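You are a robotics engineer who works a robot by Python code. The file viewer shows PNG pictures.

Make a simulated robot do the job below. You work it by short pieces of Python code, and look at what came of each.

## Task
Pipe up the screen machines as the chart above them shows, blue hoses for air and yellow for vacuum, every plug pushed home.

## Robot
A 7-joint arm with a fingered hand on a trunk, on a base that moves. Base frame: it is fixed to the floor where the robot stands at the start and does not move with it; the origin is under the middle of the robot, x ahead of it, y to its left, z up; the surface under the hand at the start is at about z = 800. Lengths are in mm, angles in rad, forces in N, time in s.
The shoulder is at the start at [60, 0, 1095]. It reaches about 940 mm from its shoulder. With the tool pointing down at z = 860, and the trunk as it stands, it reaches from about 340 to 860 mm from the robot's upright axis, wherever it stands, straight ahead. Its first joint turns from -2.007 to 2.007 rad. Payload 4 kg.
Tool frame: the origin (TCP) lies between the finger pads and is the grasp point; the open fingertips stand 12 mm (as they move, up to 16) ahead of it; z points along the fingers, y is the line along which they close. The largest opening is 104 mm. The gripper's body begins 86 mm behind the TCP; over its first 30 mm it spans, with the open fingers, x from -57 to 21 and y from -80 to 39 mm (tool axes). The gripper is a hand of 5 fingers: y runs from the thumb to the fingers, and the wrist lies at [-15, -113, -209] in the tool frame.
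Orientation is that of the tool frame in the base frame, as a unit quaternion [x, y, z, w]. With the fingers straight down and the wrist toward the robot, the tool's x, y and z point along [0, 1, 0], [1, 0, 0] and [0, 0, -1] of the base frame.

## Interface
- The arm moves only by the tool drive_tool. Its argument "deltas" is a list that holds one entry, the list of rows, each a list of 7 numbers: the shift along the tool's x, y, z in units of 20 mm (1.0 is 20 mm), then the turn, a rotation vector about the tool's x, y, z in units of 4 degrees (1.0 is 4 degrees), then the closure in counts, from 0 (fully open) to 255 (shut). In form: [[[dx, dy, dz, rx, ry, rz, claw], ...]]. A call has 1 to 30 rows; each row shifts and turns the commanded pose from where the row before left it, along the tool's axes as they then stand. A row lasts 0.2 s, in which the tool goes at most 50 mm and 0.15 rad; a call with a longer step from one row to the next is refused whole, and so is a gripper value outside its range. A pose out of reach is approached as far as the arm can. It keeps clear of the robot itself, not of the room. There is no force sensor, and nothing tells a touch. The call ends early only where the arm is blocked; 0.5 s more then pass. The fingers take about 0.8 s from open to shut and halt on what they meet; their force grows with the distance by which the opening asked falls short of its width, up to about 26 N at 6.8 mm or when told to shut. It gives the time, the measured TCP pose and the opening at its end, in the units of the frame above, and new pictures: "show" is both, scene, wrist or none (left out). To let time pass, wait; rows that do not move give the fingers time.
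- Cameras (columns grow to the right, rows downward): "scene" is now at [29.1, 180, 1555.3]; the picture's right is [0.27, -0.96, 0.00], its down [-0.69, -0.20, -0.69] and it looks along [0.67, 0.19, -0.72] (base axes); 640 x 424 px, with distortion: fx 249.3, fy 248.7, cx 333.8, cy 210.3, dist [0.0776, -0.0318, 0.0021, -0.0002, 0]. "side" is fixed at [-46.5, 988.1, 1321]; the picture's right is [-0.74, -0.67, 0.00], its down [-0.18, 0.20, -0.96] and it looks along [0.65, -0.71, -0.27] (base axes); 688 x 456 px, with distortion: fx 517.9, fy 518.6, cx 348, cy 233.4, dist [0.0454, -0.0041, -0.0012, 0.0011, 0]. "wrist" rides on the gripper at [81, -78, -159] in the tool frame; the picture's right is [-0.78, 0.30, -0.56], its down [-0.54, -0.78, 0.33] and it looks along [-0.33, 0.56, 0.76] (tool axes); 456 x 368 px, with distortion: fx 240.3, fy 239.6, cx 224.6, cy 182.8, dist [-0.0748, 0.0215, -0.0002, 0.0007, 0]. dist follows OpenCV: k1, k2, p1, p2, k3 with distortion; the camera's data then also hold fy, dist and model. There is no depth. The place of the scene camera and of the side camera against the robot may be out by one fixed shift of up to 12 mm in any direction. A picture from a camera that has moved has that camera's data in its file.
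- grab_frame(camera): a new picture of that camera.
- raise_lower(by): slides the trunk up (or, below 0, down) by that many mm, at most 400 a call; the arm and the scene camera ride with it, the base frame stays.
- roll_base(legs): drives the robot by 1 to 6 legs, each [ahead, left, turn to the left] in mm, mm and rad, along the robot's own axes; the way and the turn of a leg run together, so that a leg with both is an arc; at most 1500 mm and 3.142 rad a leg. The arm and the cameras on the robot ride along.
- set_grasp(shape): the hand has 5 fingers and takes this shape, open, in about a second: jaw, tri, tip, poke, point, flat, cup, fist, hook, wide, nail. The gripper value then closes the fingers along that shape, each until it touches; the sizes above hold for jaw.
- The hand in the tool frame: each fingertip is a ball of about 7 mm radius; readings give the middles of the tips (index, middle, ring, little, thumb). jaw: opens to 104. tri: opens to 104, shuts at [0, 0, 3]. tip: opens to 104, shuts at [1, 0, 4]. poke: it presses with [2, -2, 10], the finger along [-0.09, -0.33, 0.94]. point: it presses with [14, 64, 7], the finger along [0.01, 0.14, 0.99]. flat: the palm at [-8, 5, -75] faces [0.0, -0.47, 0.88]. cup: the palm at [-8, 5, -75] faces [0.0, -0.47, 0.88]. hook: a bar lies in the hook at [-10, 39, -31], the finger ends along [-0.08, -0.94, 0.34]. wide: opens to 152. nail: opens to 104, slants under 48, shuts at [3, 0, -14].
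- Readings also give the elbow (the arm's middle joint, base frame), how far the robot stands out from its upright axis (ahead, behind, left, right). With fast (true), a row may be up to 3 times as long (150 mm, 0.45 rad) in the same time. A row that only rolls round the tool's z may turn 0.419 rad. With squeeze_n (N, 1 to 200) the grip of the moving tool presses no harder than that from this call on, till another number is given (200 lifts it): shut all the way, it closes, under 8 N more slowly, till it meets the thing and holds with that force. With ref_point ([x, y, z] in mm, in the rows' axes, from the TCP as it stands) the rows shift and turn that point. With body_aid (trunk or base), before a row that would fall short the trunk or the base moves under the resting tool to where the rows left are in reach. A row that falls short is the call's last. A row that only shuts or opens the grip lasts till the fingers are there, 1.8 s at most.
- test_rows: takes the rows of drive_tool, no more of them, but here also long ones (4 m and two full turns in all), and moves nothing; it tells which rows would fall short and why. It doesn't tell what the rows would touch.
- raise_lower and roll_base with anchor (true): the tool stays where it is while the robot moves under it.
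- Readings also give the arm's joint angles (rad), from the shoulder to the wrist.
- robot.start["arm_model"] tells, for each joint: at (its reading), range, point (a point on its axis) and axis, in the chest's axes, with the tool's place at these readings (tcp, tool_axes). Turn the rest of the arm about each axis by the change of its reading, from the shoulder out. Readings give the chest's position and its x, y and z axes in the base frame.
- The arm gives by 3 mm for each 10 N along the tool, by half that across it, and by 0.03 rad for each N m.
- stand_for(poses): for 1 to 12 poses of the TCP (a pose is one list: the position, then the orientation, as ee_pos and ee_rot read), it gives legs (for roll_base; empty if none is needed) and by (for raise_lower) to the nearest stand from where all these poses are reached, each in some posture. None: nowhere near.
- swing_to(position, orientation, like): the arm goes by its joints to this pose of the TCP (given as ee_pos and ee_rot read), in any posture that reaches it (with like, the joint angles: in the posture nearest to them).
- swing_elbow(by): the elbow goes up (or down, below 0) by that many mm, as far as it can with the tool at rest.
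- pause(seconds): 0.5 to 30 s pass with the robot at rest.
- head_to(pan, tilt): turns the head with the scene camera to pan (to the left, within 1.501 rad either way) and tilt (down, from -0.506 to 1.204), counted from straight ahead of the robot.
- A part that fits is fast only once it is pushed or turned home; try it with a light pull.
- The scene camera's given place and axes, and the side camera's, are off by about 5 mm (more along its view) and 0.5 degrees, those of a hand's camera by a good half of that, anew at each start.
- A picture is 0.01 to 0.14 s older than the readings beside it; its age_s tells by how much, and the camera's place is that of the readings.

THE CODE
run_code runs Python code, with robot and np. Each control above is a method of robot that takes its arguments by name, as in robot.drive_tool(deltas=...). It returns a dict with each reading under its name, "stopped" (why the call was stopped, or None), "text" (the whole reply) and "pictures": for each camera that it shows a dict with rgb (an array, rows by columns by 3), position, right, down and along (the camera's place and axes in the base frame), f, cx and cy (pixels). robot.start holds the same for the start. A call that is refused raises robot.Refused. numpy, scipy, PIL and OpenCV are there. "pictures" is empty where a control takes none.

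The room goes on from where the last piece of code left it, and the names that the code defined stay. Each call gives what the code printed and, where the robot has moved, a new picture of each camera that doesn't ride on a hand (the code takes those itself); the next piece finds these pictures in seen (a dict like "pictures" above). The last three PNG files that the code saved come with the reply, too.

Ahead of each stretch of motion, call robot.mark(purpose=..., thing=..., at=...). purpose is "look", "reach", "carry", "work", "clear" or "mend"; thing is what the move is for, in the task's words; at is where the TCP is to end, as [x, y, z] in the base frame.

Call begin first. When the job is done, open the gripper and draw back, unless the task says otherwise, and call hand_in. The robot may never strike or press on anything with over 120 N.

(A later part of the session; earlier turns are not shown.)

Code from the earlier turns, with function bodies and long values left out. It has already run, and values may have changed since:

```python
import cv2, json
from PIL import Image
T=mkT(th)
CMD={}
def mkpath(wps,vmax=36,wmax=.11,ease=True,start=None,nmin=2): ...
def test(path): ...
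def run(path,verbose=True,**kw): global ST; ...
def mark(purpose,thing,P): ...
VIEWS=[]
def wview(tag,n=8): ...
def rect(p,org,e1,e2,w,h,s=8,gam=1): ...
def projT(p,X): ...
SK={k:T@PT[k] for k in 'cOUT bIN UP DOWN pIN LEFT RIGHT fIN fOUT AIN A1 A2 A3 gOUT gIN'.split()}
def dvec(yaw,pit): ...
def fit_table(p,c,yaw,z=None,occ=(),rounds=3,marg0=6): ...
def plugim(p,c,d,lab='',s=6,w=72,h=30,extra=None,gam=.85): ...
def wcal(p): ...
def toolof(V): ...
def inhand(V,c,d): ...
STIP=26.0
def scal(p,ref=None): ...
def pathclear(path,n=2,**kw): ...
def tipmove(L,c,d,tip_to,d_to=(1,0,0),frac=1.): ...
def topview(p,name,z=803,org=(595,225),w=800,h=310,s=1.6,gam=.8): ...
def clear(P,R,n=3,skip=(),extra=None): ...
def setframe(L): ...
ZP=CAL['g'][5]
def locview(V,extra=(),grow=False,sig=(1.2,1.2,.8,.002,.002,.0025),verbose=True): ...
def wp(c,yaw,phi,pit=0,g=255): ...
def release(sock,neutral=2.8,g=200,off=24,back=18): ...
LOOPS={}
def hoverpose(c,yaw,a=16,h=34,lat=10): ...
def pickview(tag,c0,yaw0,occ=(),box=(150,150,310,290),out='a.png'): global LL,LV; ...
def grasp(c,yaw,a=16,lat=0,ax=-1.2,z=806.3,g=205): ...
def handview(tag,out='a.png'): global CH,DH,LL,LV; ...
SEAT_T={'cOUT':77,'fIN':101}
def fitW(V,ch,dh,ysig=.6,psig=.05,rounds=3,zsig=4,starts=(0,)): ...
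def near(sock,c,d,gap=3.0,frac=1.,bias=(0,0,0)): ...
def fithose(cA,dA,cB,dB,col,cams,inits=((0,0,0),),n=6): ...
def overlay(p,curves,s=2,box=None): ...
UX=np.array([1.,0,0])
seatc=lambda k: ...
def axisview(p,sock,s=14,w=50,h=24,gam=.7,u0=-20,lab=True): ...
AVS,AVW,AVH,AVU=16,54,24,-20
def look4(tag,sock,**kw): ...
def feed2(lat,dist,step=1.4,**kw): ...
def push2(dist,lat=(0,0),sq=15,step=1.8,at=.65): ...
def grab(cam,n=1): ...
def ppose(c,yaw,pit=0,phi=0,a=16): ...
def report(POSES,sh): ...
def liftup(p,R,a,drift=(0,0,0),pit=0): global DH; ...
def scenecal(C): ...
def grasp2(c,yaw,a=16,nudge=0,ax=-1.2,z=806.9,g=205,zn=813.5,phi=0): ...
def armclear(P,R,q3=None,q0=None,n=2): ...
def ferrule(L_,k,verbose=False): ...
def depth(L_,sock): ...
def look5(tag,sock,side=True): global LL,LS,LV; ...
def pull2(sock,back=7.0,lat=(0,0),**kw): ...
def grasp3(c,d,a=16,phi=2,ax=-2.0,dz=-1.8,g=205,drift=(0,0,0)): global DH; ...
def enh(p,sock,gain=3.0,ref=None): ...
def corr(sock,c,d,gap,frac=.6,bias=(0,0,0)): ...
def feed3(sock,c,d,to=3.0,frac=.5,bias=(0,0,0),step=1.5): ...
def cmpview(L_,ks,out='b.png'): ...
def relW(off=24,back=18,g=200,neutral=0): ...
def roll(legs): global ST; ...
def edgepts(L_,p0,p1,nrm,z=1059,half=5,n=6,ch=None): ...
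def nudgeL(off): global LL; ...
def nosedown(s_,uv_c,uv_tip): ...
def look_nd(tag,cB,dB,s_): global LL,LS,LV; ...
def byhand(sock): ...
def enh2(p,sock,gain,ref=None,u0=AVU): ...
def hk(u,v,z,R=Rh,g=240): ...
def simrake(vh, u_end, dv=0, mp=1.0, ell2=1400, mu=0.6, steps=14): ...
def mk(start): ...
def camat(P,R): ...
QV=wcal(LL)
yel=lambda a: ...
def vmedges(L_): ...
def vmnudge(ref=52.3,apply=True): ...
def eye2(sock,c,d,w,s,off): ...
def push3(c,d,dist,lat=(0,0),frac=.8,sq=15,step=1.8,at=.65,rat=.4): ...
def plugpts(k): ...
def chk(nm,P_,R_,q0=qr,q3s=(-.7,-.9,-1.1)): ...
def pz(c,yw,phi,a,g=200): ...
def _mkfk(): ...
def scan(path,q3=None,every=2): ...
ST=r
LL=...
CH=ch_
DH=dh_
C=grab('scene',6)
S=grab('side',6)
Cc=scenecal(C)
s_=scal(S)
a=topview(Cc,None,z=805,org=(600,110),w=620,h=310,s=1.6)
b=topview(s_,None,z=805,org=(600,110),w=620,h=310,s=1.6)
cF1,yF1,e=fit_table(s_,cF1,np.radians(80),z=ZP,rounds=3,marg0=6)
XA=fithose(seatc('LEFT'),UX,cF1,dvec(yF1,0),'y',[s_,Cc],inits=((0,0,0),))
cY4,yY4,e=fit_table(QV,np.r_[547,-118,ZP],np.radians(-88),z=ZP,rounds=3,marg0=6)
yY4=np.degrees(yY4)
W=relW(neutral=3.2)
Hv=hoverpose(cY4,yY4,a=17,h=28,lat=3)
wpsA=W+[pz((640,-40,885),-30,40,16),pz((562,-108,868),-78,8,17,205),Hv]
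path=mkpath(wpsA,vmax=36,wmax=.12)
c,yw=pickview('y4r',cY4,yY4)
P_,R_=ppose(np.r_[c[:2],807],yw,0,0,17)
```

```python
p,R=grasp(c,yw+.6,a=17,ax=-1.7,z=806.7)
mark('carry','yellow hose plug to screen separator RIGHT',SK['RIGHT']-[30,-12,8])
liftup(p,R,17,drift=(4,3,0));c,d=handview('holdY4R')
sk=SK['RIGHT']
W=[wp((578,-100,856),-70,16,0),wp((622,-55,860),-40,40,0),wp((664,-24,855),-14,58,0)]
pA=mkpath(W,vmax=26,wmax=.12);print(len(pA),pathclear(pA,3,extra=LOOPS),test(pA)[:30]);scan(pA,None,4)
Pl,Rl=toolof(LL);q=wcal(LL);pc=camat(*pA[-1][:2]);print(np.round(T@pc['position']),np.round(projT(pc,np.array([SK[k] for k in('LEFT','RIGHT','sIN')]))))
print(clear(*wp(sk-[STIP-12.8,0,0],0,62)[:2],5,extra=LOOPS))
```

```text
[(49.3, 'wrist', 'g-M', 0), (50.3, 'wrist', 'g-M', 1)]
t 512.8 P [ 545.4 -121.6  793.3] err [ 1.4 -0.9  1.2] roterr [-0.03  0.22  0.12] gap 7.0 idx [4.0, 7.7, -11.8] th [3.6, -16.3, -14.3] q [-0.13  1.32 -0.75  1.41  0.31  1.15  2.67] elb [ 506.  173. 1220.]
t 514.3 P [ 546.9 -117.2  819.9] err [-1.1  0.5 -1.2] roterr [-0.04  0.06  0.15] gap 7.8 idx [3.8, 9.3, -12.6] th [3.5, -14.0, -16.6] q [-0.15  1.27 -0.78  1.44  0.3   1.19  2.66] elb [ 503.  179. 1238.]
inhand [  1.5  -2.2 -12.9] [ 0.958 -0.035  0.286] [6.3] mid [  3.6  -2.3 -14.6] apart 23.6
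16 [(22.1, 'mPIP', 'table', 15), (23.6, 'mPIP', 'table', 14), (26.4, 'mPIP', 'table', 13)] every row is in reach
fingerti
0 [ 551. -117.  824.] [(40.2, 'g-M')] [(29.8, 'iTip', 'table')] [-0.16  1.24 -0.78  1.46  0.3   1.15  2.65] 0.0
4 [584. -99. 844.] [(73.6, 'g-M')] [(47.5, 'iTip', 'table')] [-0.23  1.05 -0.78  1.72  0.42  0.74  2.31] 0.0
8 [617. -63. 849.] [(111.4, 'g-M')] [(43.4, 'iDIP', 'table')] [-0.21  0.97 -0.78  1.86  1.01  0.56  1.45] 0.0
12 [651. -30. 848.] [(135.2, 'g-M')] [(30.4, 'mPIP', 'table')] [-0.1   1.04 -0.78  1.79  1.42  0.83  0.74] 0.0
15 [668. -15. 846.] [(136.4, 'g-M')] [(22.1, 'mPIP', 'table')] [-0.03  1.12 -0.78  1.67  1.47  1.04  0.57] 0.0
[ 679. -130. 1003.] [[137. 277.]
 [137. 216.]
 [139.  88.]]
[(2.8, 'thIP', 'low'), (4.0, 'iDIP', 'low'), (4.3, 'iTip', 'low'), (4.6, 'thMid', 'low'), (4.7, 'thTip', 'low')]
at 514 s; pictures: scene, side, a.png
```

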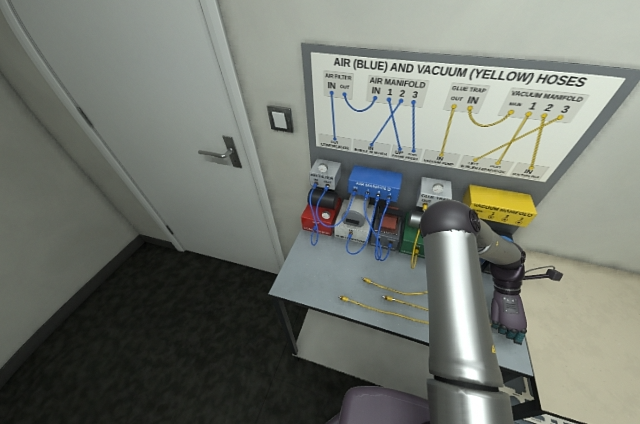

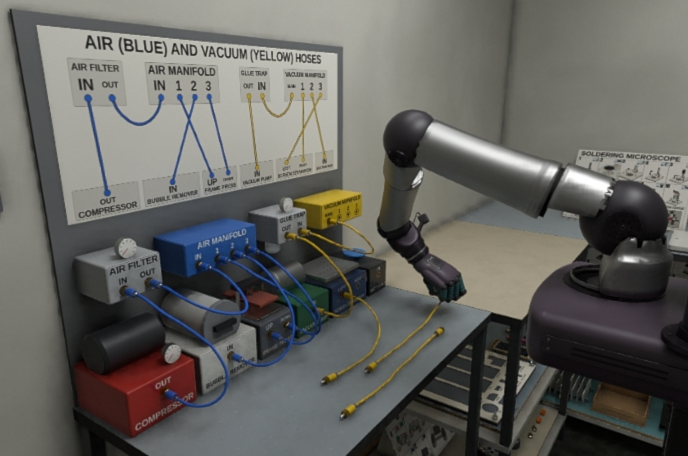

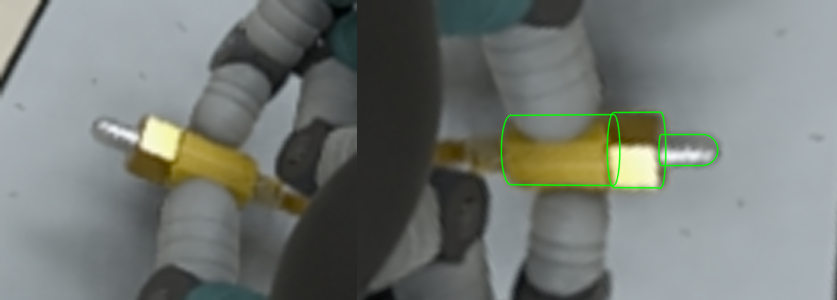

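```python
run(pA,squeeze_n=13)
LV=wview('right_view',8);LL=locview(LV,grow=True);QL=wcal(LL);ims=[]
for k in('RIGHT','sIN'):
    im=rect(QL,SK[k],(0,-1,0),(0,0,-1),24,24,12.5,.7).copy();cv2.drawMarker(im,(150,150),(255,0,255),0,16,1);ims.append(im)
ft=np.array(ST['fingertips'])[[0,4]];m=ft.mean(0)
c,d,sd_,e=fitW(LL,np.array([CH[0],m[1],m[2]+3]),DH,rounds=4);ch_,dh_=inhand(LL,c,d);print(np.round(ch_,1),np.round(dh_,3),e)
Image.fromarray(np.hstack(ims+[plugim(QL,c,d,s=6,w=80,h=50,gam=.75)])).save('a.png');depth(LL,'LEFT')
Image.fromarray(axisview(QL,'LEFT',s=AVS,w=AVW,h=18,gam=.7,u0=AVU)).save('b.png');Sr=grab('side',16)
```

```text
t 518.6 P [668.8 -12.9 846.5] err [0.3 2.2 0.1] roterr [-0.03  0.11  0.2 ] gap 4.5 idx [4.6, 8.0, -13.4] th [2.8, -12.7, -15.0] q [0.75 0.94 0.3  1.67 0.35 0.48 1.18] elb [ 384.  -65. 1336.]
loc right_view specks 34 matched 31 shift [ 0.05 -0.11  0.01] [ 0.03  0.   -0.03] rms px 0.18
   offset [ 1.32  0.37 -0.02]
[  1.2  -2.3 -11.1] [ 0.958 -0.051  0.283] [4.6]
ferrule u (seated about -29.7): {}
at 519 s; pictures: scene, side, a.png, b.png
```

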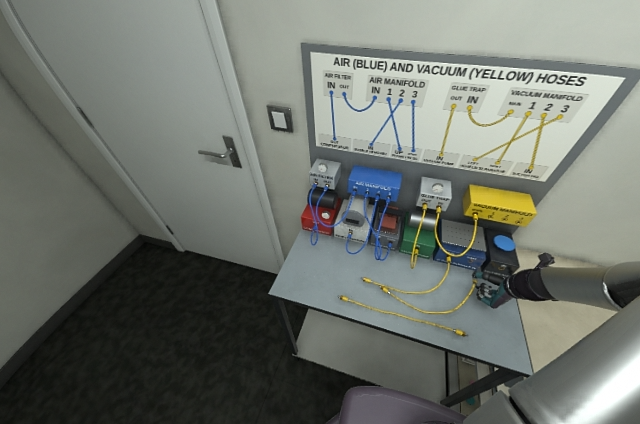

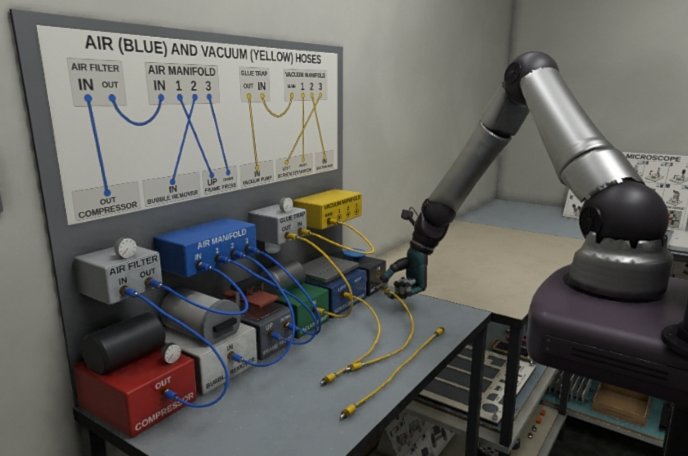

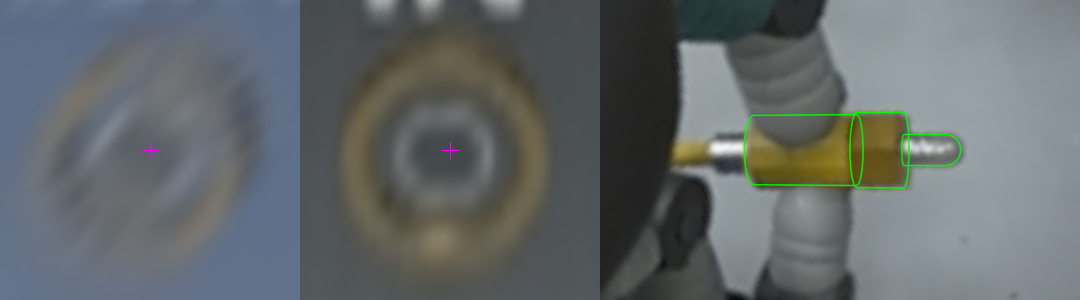

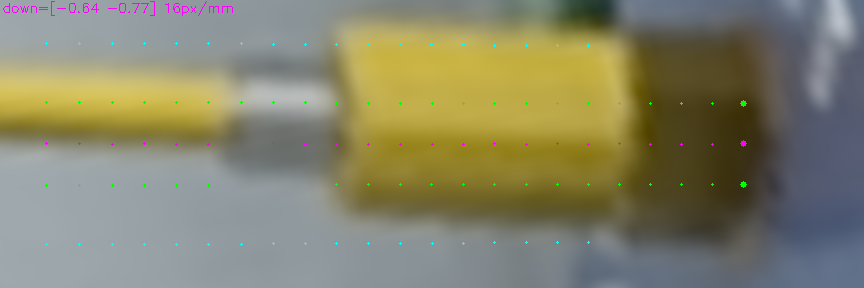

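```python
SK['sIN']=np.array([739.4,-110.45,850.07])
CH=ch_;DH=dh_;sk=SK['RIGHT'];setframe(LL)
path=mkpath([wp((684,-16.5,851),-2,62),wp(sk-[STIP+14,0,0],0,62)],vmax=14,wmax=.08);print(len(path),pathclear(path,3,extra=LOOPS));t=test(path);print(t[:30])
if t.startswith('every') and pathclear(path,1,extra=LOOPS)[0][0]>5:
    run(path);c,d=look4('RIGHT_14','RIGHT',grow=True);depth(LL,'RIGHT')
    S16=grab('side',16);Image.fromarray(np.vstack([enh(S16,'RIGHT',3.0),enh(S16,'RIGHT',3.0,Sr)])).save('b.png')
```

```text
6 [(15.6, 'mPIP', 'table', 5), (15.8, 'mPIP', 'table', 4), (16.4, 'mPIP', 'table', 3)]
every row is in reach
fingerti
t 520.3 P [701.3  -7.4 844.2] err [-0.1 -1.3  1.3] roterr [ 0.04 -0.09 -0.03] gap 4.5 idx [4.6, 8.0, -13.4] th [2.8, -12.7, -15.0] q [0.73 1.08 0.32 1.4  0.27 0.75 1.07] elb [ 404.  -76. 1298.]
loc RIGHT_14 specks 22 matched 17 shift [-0.05  0.01 -0.12] [ 0.01 -0.01 -0.01] rms px 0.14
   offset [ 0.12  0.31 -0.13]
wrist inhand [  1.   -2.2 -11.1] [ 0.959 -0.036  0.282] tip [-13.9  -0.9   1.1] yaw,pit [-0.5 -0.6]
both inhand [  1.2  -2.2 -11.3] [ 0.971 -0.061  0.229] tip [-13.8  -2.    2.5] yaw,pit [-2.6  2.1]
sd [0.11 0.17 0.21 0.01 0.02] [5.1, 2.9] tips apart 20.8 mid [  3.7  -2.3 -14.2]
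real err [ 0.4 -0.6  1.5]
ferrule u (seated about -29.7): {}
at 534 s; pictures: scene, side, c.png, a.png, b.png
```

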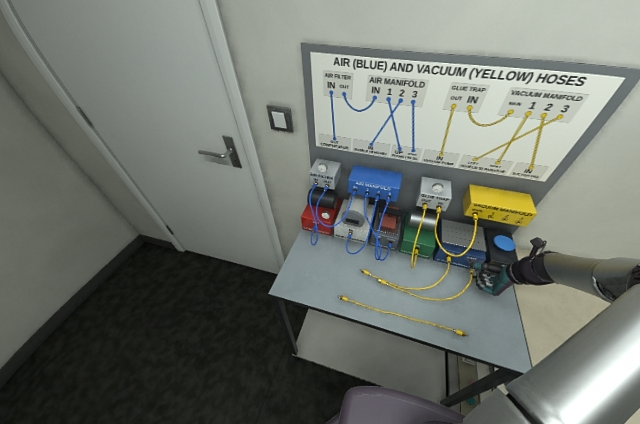

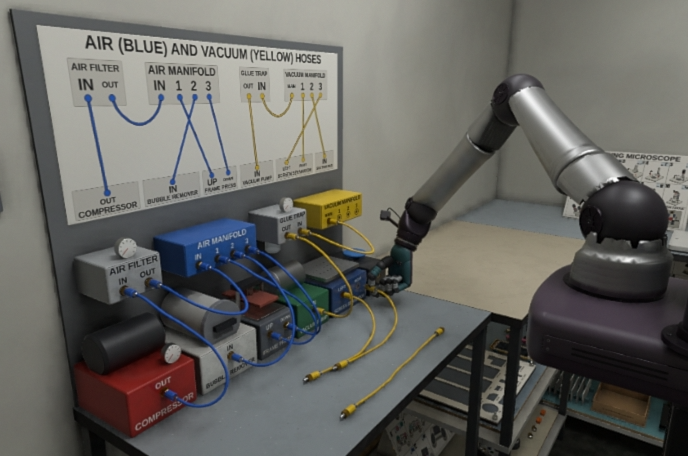

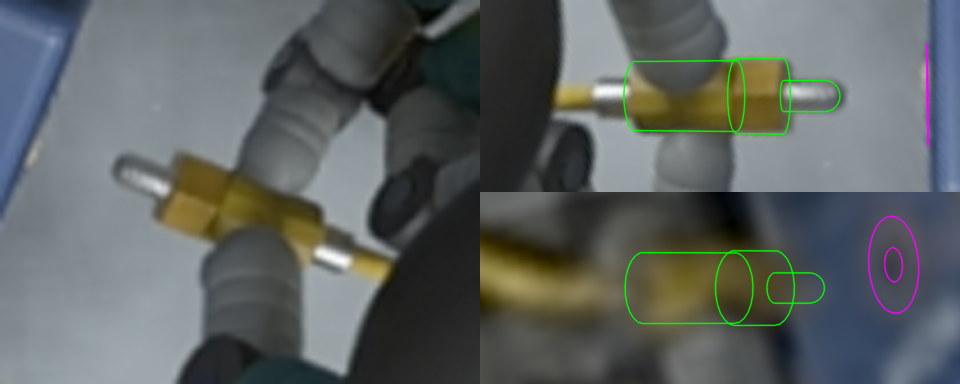

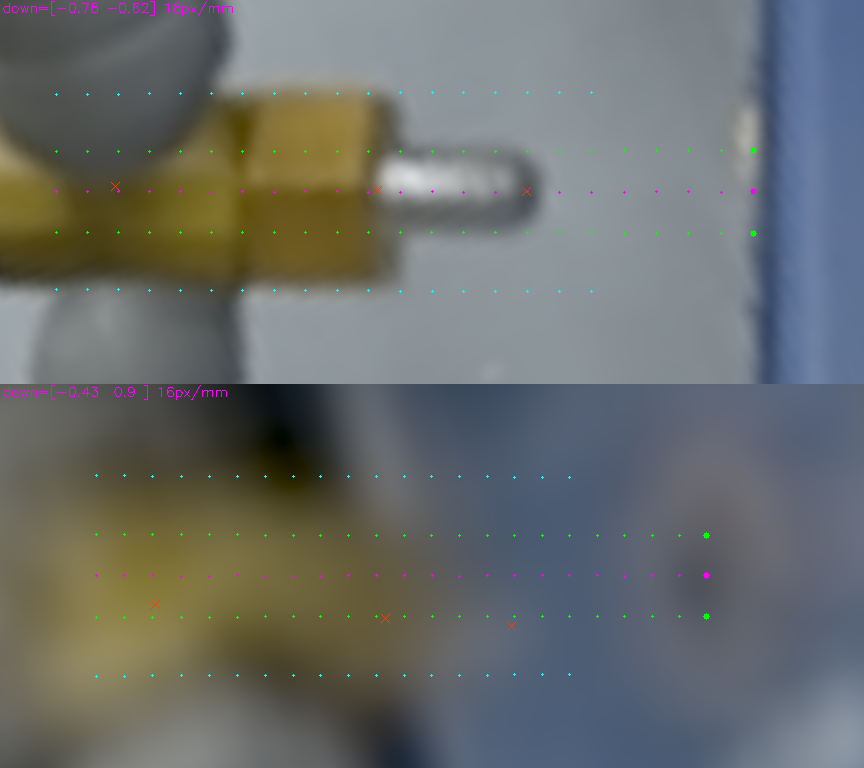

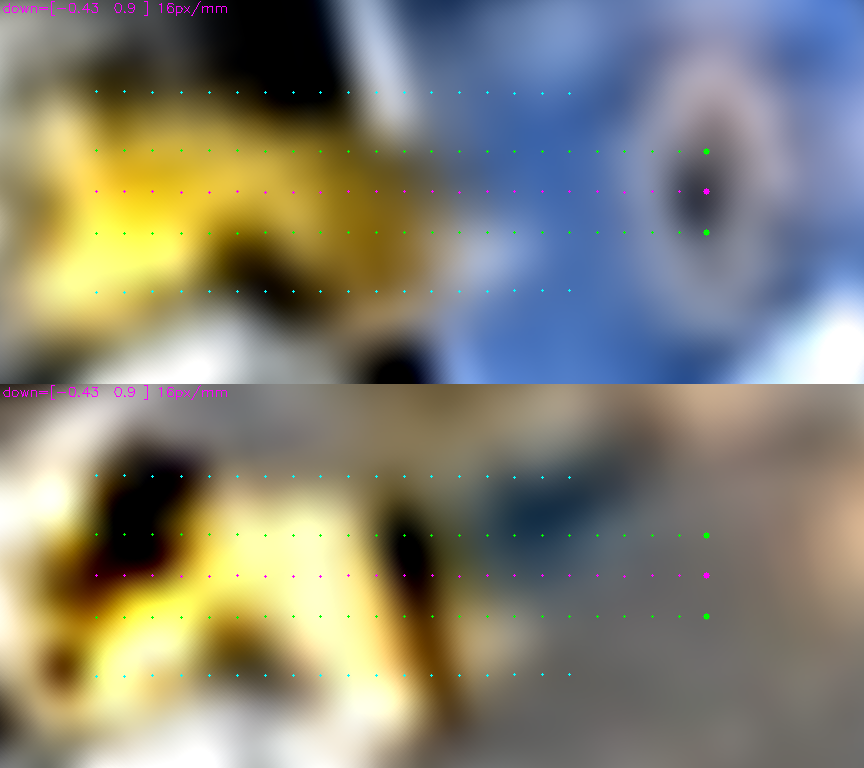

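```python
CH0,DH0=CH.copy(),DH.copy()
for fr in(.5,.8):
    P1,R1=tipmove(LL,c,d,SK['RIGHT']+[12.8,0,0],frac=fr);print(fr,clear(P1-(CMD['P']-toolof(LL)[0]),R1,7,extra=LOOPS))
mark('work','push the yellow plug home in screen separator RIGHT',SK['RIGHT']-[16,-10,6])
near('RIGHT',c,d,gap=3.0,frac=.7,bias=(0,0,0.2));c,d=look4('RIGHT_3','RIGHT',grow=True);byhand('RIGHT')
S16=grab('side',8);Image.fromarray(np.vstack([enh(S16,'RIGHT',3.0),enh(S16,'RIGHT',3.0,Sr)])).save('b.png')
```

```text
0.5 [(1.8, 'thIP', 'low'), (3.9, 'thMid', 'low'), (4.4, 'iDIP', 'low'), (4.4, 'thTip', 'low'), (4.5, 'iTip', 'low'), (5.0, 'thIP', 'plate'), (6.7, 'iPIP', 'low')]
0.8 [(1.7, 'thIP', 'low'), (3.7, 'thMid', 'low'), (3.9, 'cam', 'VM'), (4.3, 'thTip', 'low'), (4.4, 'iDIP', 'low'), (4.5, 'iTip', 'low'), (4.7, 'thIP', 'plate')]
[(14.4, 'mPIP', 'table', 1), (14.4, 'mPIP', 'table', 2)]
t 534.9 P [713.5  -7.1 843.6] err [ 1.9 -2.3  2.4] roterr [ 0.37 -0.29  0.15] gap 4.5 idx [4.6, 8.0, -13.4] th [2.8, -12.7, -15.0] q [0.7  1.11 0.3  1.32 0.25 0.82 1.09] elb [ 414.  -70. 1289.]
loc RIGHT_3 specks 13 matched 13 shift [-0.29 -0.13 -0.82] [-0.02 -0.02 -0.09] rms px 0.07
   offset [ 1.72  0.04 -0.86]
wrist inhand [  1.   -2.2 -10.8] [ 0.973 -0.028  0.227] tip [-2.9 -0.6 -0.8] yaw,pit [-1.8 -0.9]
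both inhand [  1.8  -2.8 -12. ] [ 0.984 -0.051  0.173] tip [-2.5 -2.5  1.5] yaw,pit [-4.   1.7]
sd [0.14 0.19 0.22 0.01 0.02] [5.4, 2.4] tips apart 20.8 mid [  3.7  -2.3 -14.2]
real err [ 0.5 -1.2  1.5]
tip by kept in-hand pose [-2.9 -0.6  0.2]
at 536 s; pictures: scene, side, c.png, a.png, b.png
```

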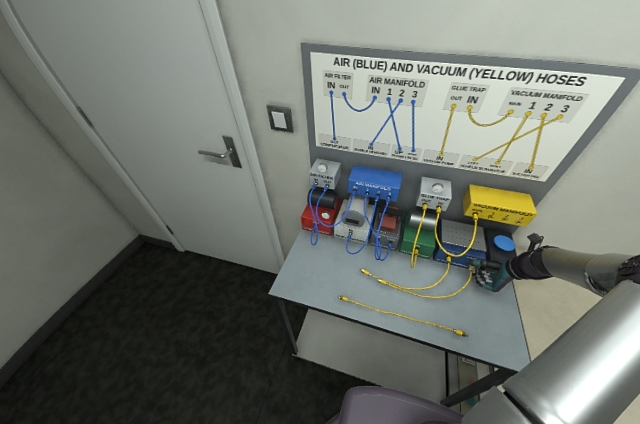

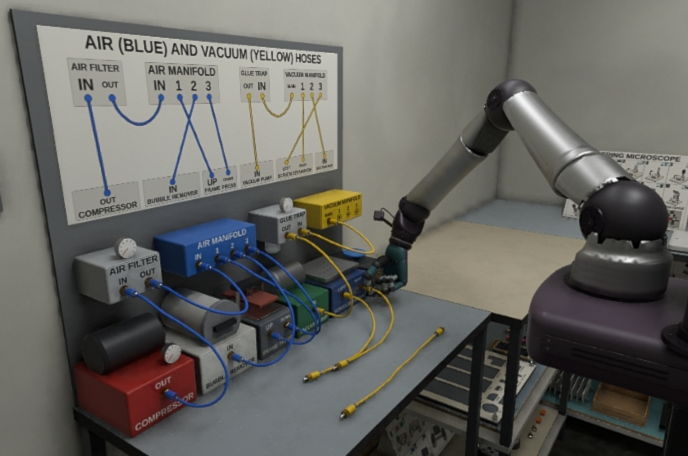

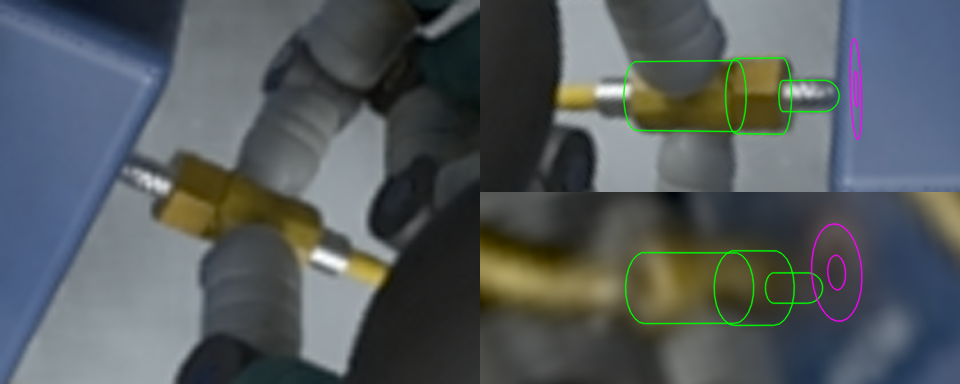

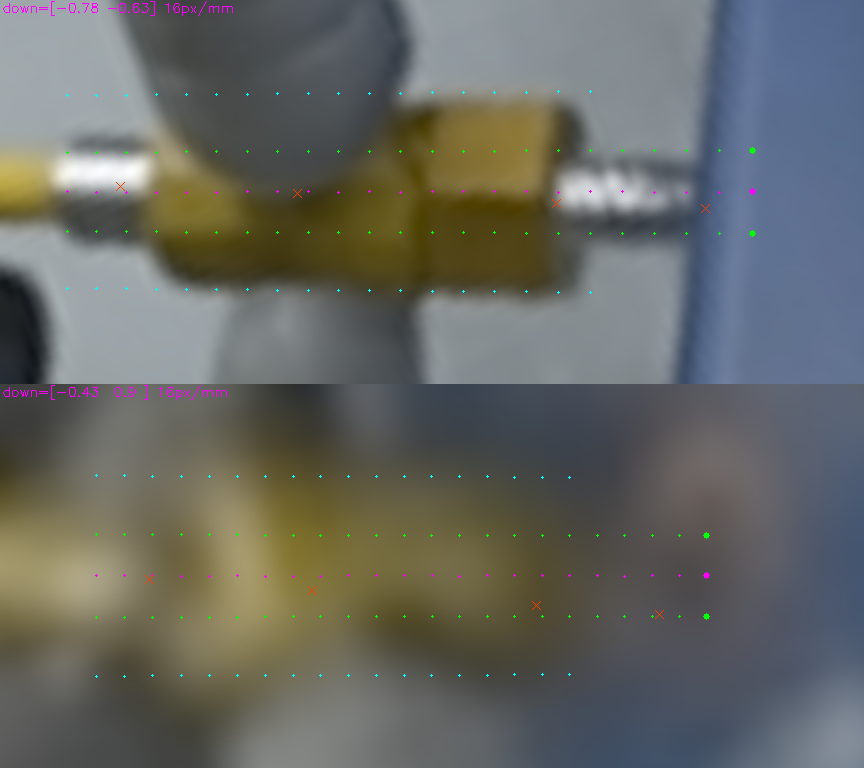

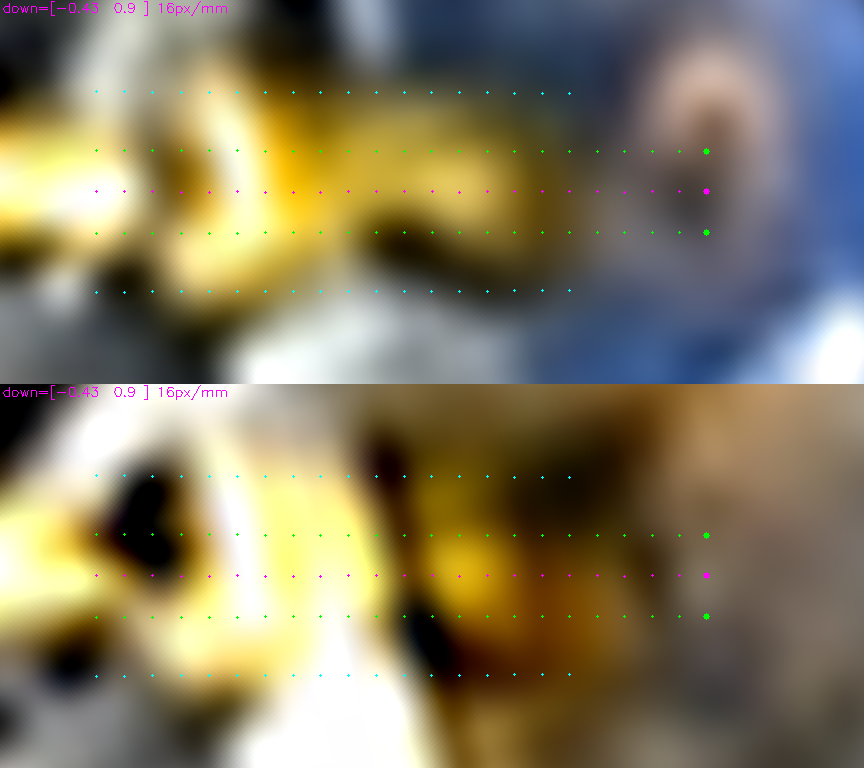

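```python
feed2((.9,-.3),6.0);look5('RIGHT_f','RIGHT')
S16=grab('side',8);Image.fromarray(np.vstack([enh(S16,'RIGHT',3.0)])).save('b.png');print(clear(*toolof(LL),5,extra=LOOPS))
```

```text
t 537.5 P [716.9  -4.9 842.9] err [-0.7 -1.   2. ] roterr [ 0.38 -0.2   0.21] gap 4.9 idx [4.6, 8.0, -13.4] th [2.8, -12.7, -15.0] q [0.68 1.12 0.3  1.31 0.25 0.82 1.1 ] elb [ 418.  -69. 1287.]
loc RIGHT_f specks 15 matched 14 shift [ 0.17 -0.02  0.34] [ 0.01 -0.05 -0.01] rms px 0.15
   offset [0.01 0.36 0.08]
real err [-0.9  0.1  1.8] tip by in-hand [ 2.1 -0.3  1.4]
seat -7.83 inhand [  1.1  -2.4 -12. ]
ferrule u (seated about -29.7): {}
[(12.6, 'thIP', 'low'), (15.0, 'thMid', 'low'), (15.4, 'iDIP', 'low'), (15.5, 'mPIP', 'table'), (15.5, 'thTip', 'low')]
at 539 s; pictures: scene, side, a.png, b.png
```

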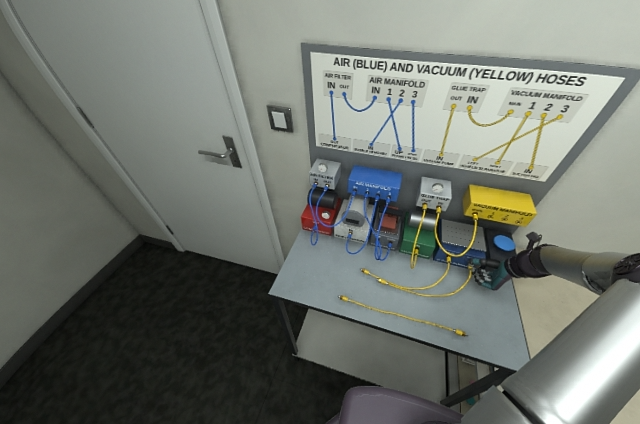

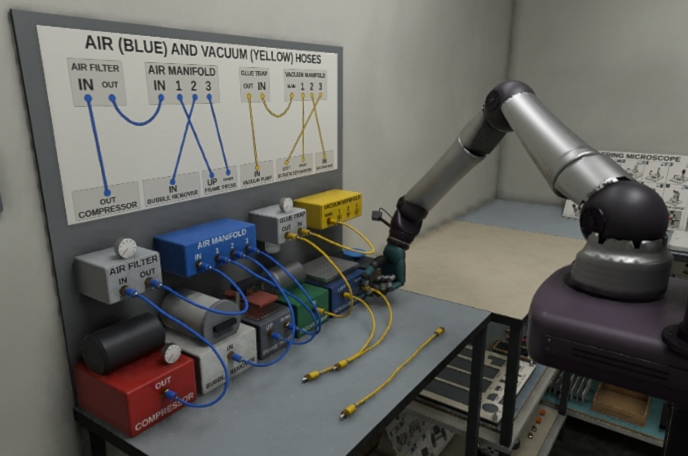

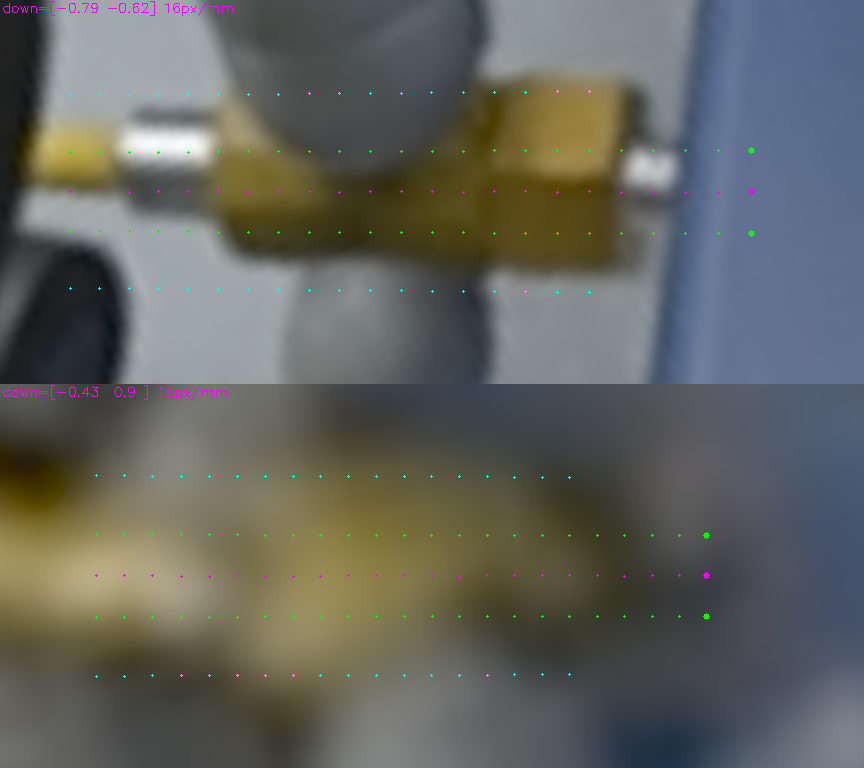

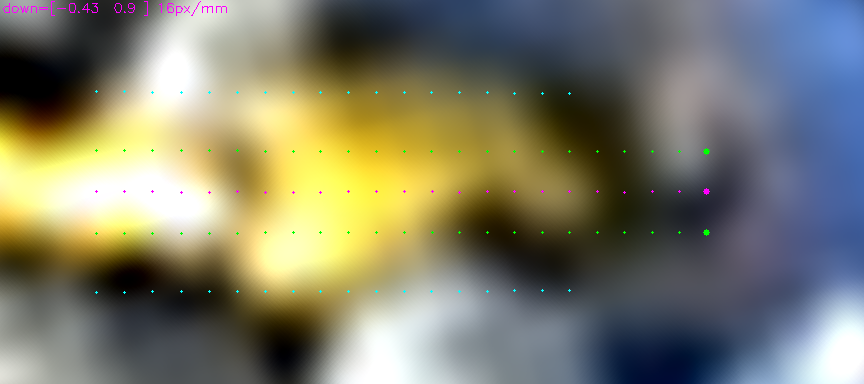

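```python
push2(12.4,(-1.1,.6),sq=15);look5('RIGHT_p','RIGHT')
print(clear(*toolof(LL),5,extra=LOOPS));Image.fromarray(np.vstack([axisview(wcal(LL),k,s=AVS,w=AVW,h=18,gam=.7,u0=AVU) for k in('RIGHT','LEFT')])).save('b.png')
```

```text
t 540.8 P [726.6  -7.2 844.2] err [-3.4 -2.1  2.7] roterr [ 0.39 -0.18 -0.04] gap 4.4 idx [4.6, 8.0, -13.4] th [2.3, -12.6, -15.0] q [0.67 1.14 0.3  1.26 0.25 0.85 1.11] elb [ 423.  -68. 1282.]
loc RIGHT_p specks 15 matched 14 shift [-0.38 -0.06 -0.36] [ 0.02 -0.09 -0.02] rms px 0.15
   offset [ 0.45  0.03 -0.34]
real err [-3.9 -0.1  0.8] tip by in-hand [11.5 -1.6  1. ]
seat -0.82 inhand [ -1.1  -2.1 -12.9]
ferrule u (seated about -29.7): {}
[(3.3, 'thIP', 'low'), (5.5, 'thMid', 'low'), (6.1, 'iDIP', 'low'), (6.1, 'thTip', 'low'), (6.3, 'iTip', 'low')]
at 541 s; pictures: scene, side, a.png, b.png
```

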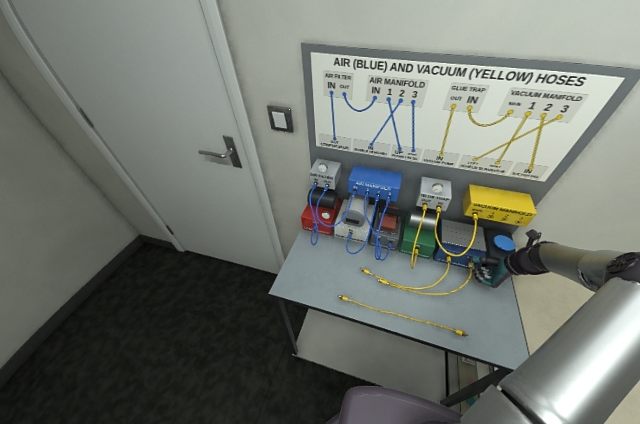

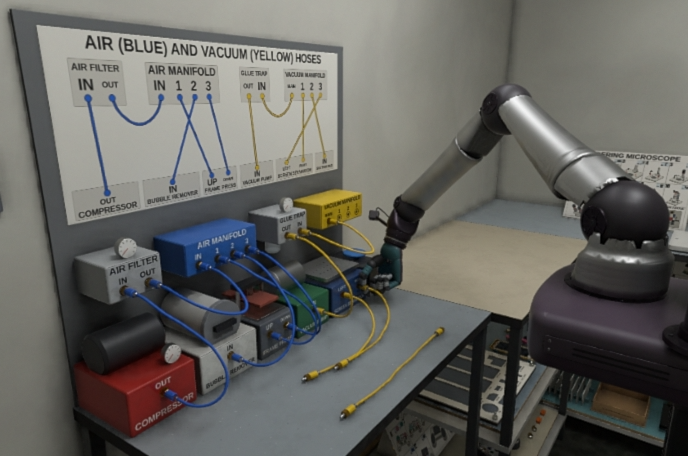

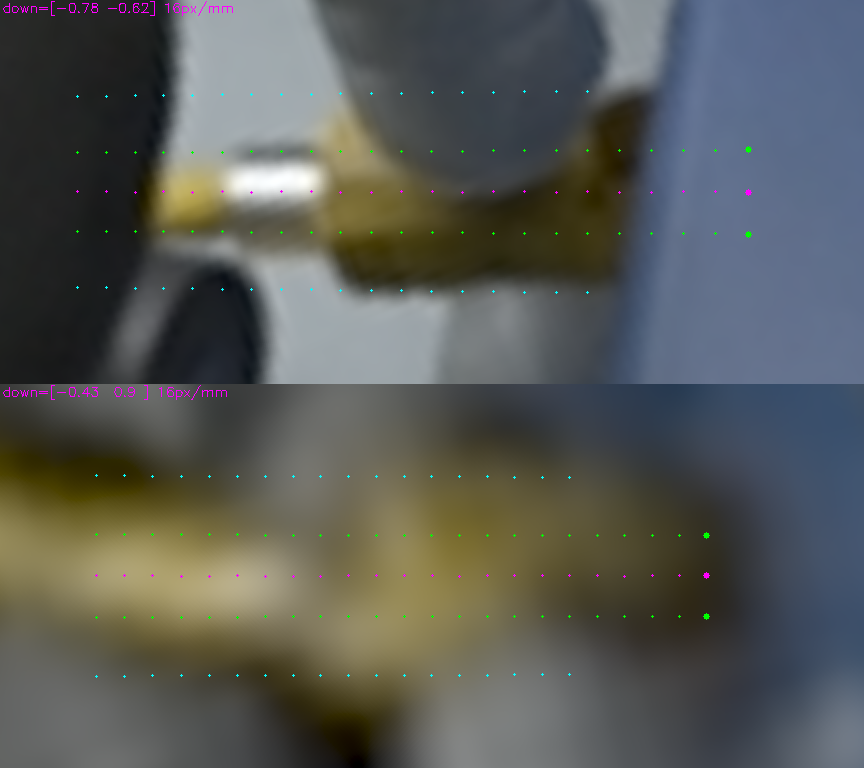

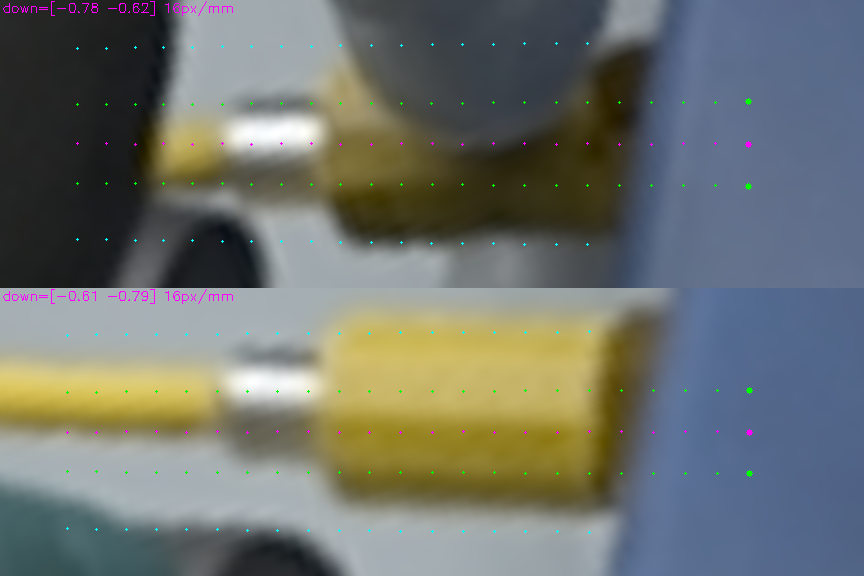

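```python
mark('work','yellow hose plug at screen separator RIGHT: light pull check',CMD['P']-[9,0,0])
pull2('RIGHT',9.3,(.2,-.3));Lq=locview(VIEWS[-1],verbose=False)
Image.fromarray(np.vstack([axisview(wcal(Lq),k,s=AVS,w=AVW,h=18,gam=.7,u0=AVU) for k in('RIGHT','LEFT')])).save('a.png')
C=grab('scene',4);S=grab('side',4);Cc=scenecal(C);s_=scal(S)
a=topview(Cc,None,z=805,org=(600,160),w=500,h=250,s=2)
b=topview(s_,None,z=805,org=(600,160),w=500,h=250,s=2)
Image.fromarray(np.vstack([a,b])).save('b.png')
```

```text
t 541.8 P [724.7  -5.3 842. ] err [ 3.9 -0.4  0.8] roterr [ 0.25 -0.41 -0.07] gap 4.3 idx [5.0, 6.7, -12.2] th [4.2, -13.3, -15.7] q [0.68 1.12 0.3  1.28 0.26 0.83 1.1 ] elb [ 420.  -68. 1286.]
seat pulled -0.93 tool moved [-2.68  0.3  -0.18] real err [2.7 0.  0.9]
ferrule u (seated about -29.7): {}
at 542 s; pictures: scene, side, a.png, b.png
```

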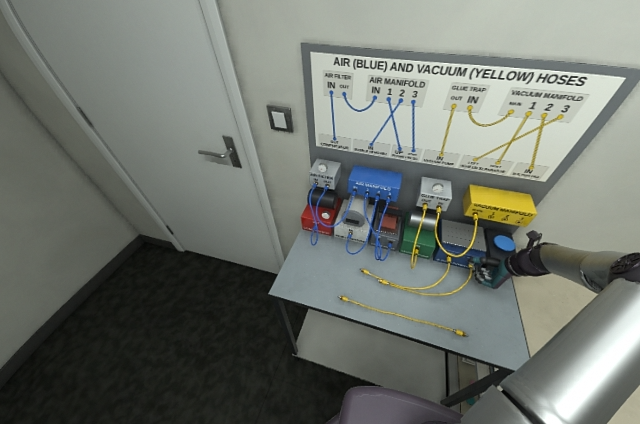

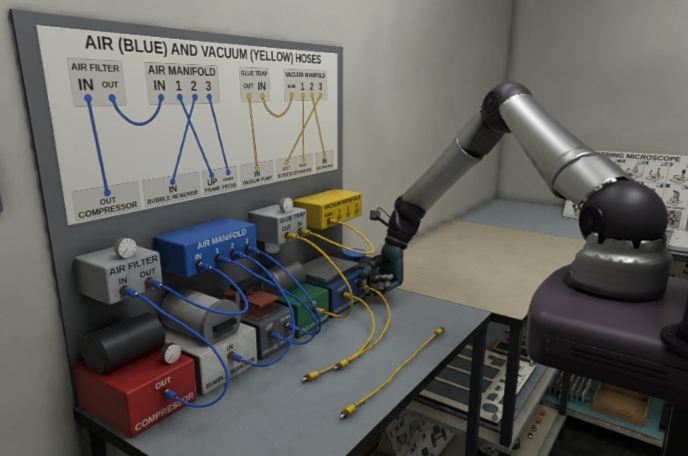

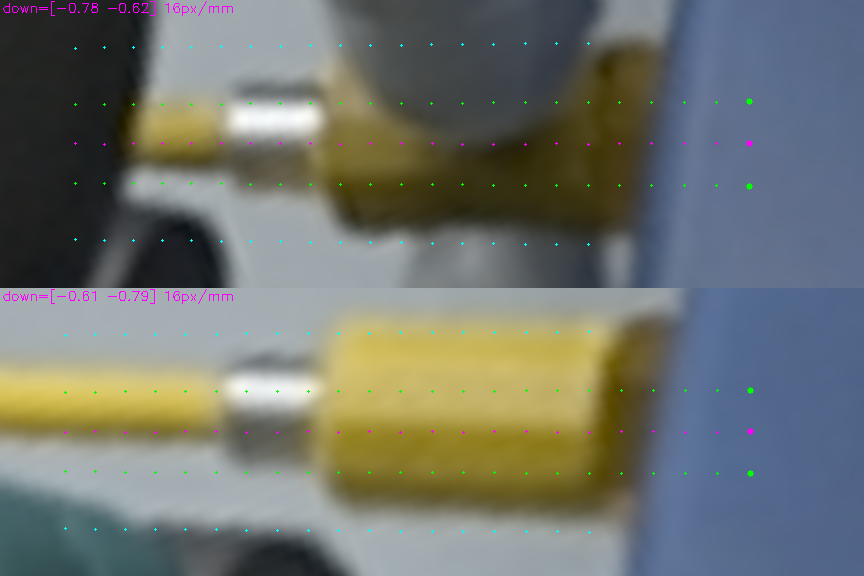

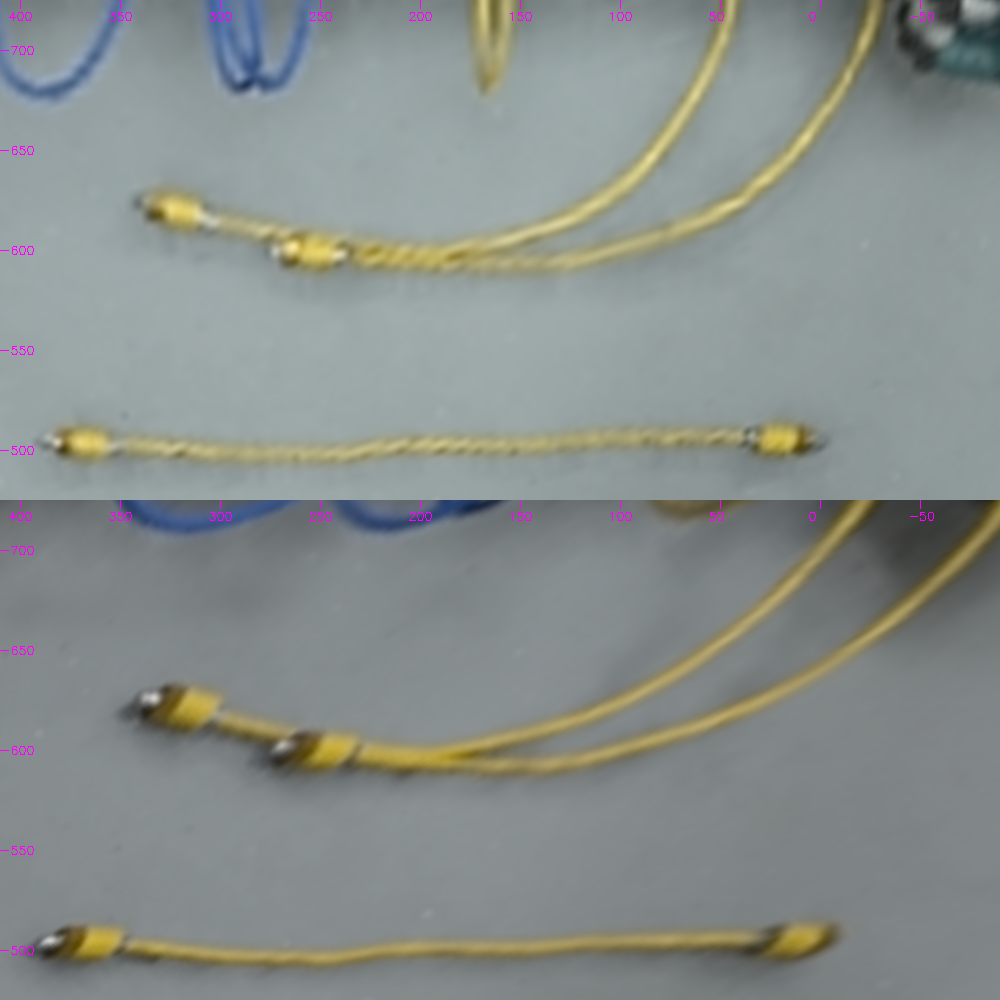

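```python
SEAT_T['RIGHT']=ST['time'];LOOPS['pl_RIGHT']=plugpts('RIGHT')
cams_=[s_,Cc]
Xg=fithose(seatc('gIN'),UX,seatc('MAIN'),UX,'y',cams_,inits=((0,0,-40),));print(np.round(Xg[20:45:4]));LOOPS['g-M']=(Xg,2.5)
Xp=fithose(seatc('gOUT'),UX,seatc('pIN'),UX,'y',cams_,inits=((0,0,-20),));print(np.round(Xp[25:55:5]));LOOPS['g-p']=(Xp,2.5)
cF1,yF1,e=fit_table(s_,np.array([619,318,ZP]),np.radians(77),z=ZP,rounds=3,marg0=5);print(np.round(cF1,1),np.degrees(yF1),e)
cF2,yF2=np.array([599,249,ZP]),np.radians(88)
LOOPS['A']=(fithose(seatc('LEFT'),UX,cF1,dvec(yF1,0),'y',cams_),2.5);LOOPS['B']=(fithose(seatc('RIGHT'),UX,cF2,dvec(yF2,0),'y',cams_),2.5)
print(np.round(LOOPS['A'][0][::8]),np.round(LOOPS['B'][0][::8]))
cur=[LOOPS[k][0] for k in('g-M','g-p','A','B','D-A3','U-A1','b-A2')]
Image.fromarray(np.hstack([overlay(s_,cur,3,(220,200,420,400)),overlay(Cc,cur,3,(330,150,500,350))])).save('a.png')
cY5,yY5,e=fit_table(s_,np.array([506,19,ZP]),np.radians(-89),z=ZP,rounds=3,marg0=5);print(np.round(cY5,1),np.degrees(yY5),e)
for a,ph,du in((16,0,0),(15,5,-4),(14,6,-5),(12,6,-5)): chk((a,ph,du),*ppose(np.r_[506+du,19,807],-87,0,ph,a),q3s=(-.8,-1.1,-1.4))
```

```text
[[675. 134. 998.]
 [659. 125. 993.]
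 [646. 111. 987.]
 [639.  95. 983.]
 [641.  78. 983.]
 [653.  62. 986.]
 [672.  49. 992.]]
[[634. 190. 950.]
 [624. 187. 929.]
 [623. 183. 907.]
 [629. 179. 887.]
 [642. 175. 870.]
 [662. 170. 858.]]
[618.6 318.4 806.4] 73.03170034907187 5.248872072596024
[[708.  53. 850.]
 [668.  65. 846.]
 [637.  85. 837.]
 [614. 112. 827.]
 [600. 148. 817.]
 [594. 191. 810.]
 [598. 238. 807.]
 [609. 287. 806.]] [[707. -15. 850.]
 [667.  -4. 846.]
 [636.  17. 838.]
 [613.  46. 826.]
 [601.  83. 813.]
 [594. 125. 805.]
 [595. 170. 803.]
 [598. 216. 806.]]
[503.4  22.5 806.4] -92.40635752192833 2.9548632234131453
(16, 0, 0) [(-18.0, 'wrist', 'g-M'), (25.1, 'neck', 'g-M')] [(-0.8, (-22.0, 'g-M'), 0.29), (-1.1, (-22.0, 'g-M'), 0.53), (-1.4, (-22.0, 'g-M'), 0.38)]
(15, 5, -4) [(4.1, 'wrist', 'g-M'), (38.0, 'neck', 'g-M')] [(-0.8, (0.1, 'g-M'), 0.33), (-1.1, (0.1, 'g-M'), 0.58), (-1.4, (0.1, 'g-M'), 0.42)]
(14, 6, -5) [(9.2, 'wrist', 'g-M'), (41.2, 'neck', 'g-M')] [(-0.8, (5.2, 'g-M'), 0.36), (-1.1, (5.2, 'g-M'), 0.61), (-1.4, (5.2, 'g-M'), 0.42)]
(12, 6, -5) [(10.4, 'wrist', 'g-M'), (41.4, 'neck', 'g-M')] [(-0.8, (6.4, 'g-M'), 0.4), (-1.1, (6.4, 'g-M'), 0.65), (-1.4, (6.4, 'g-M'), 0.41)]
at 542 s; pictures: a.png
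```

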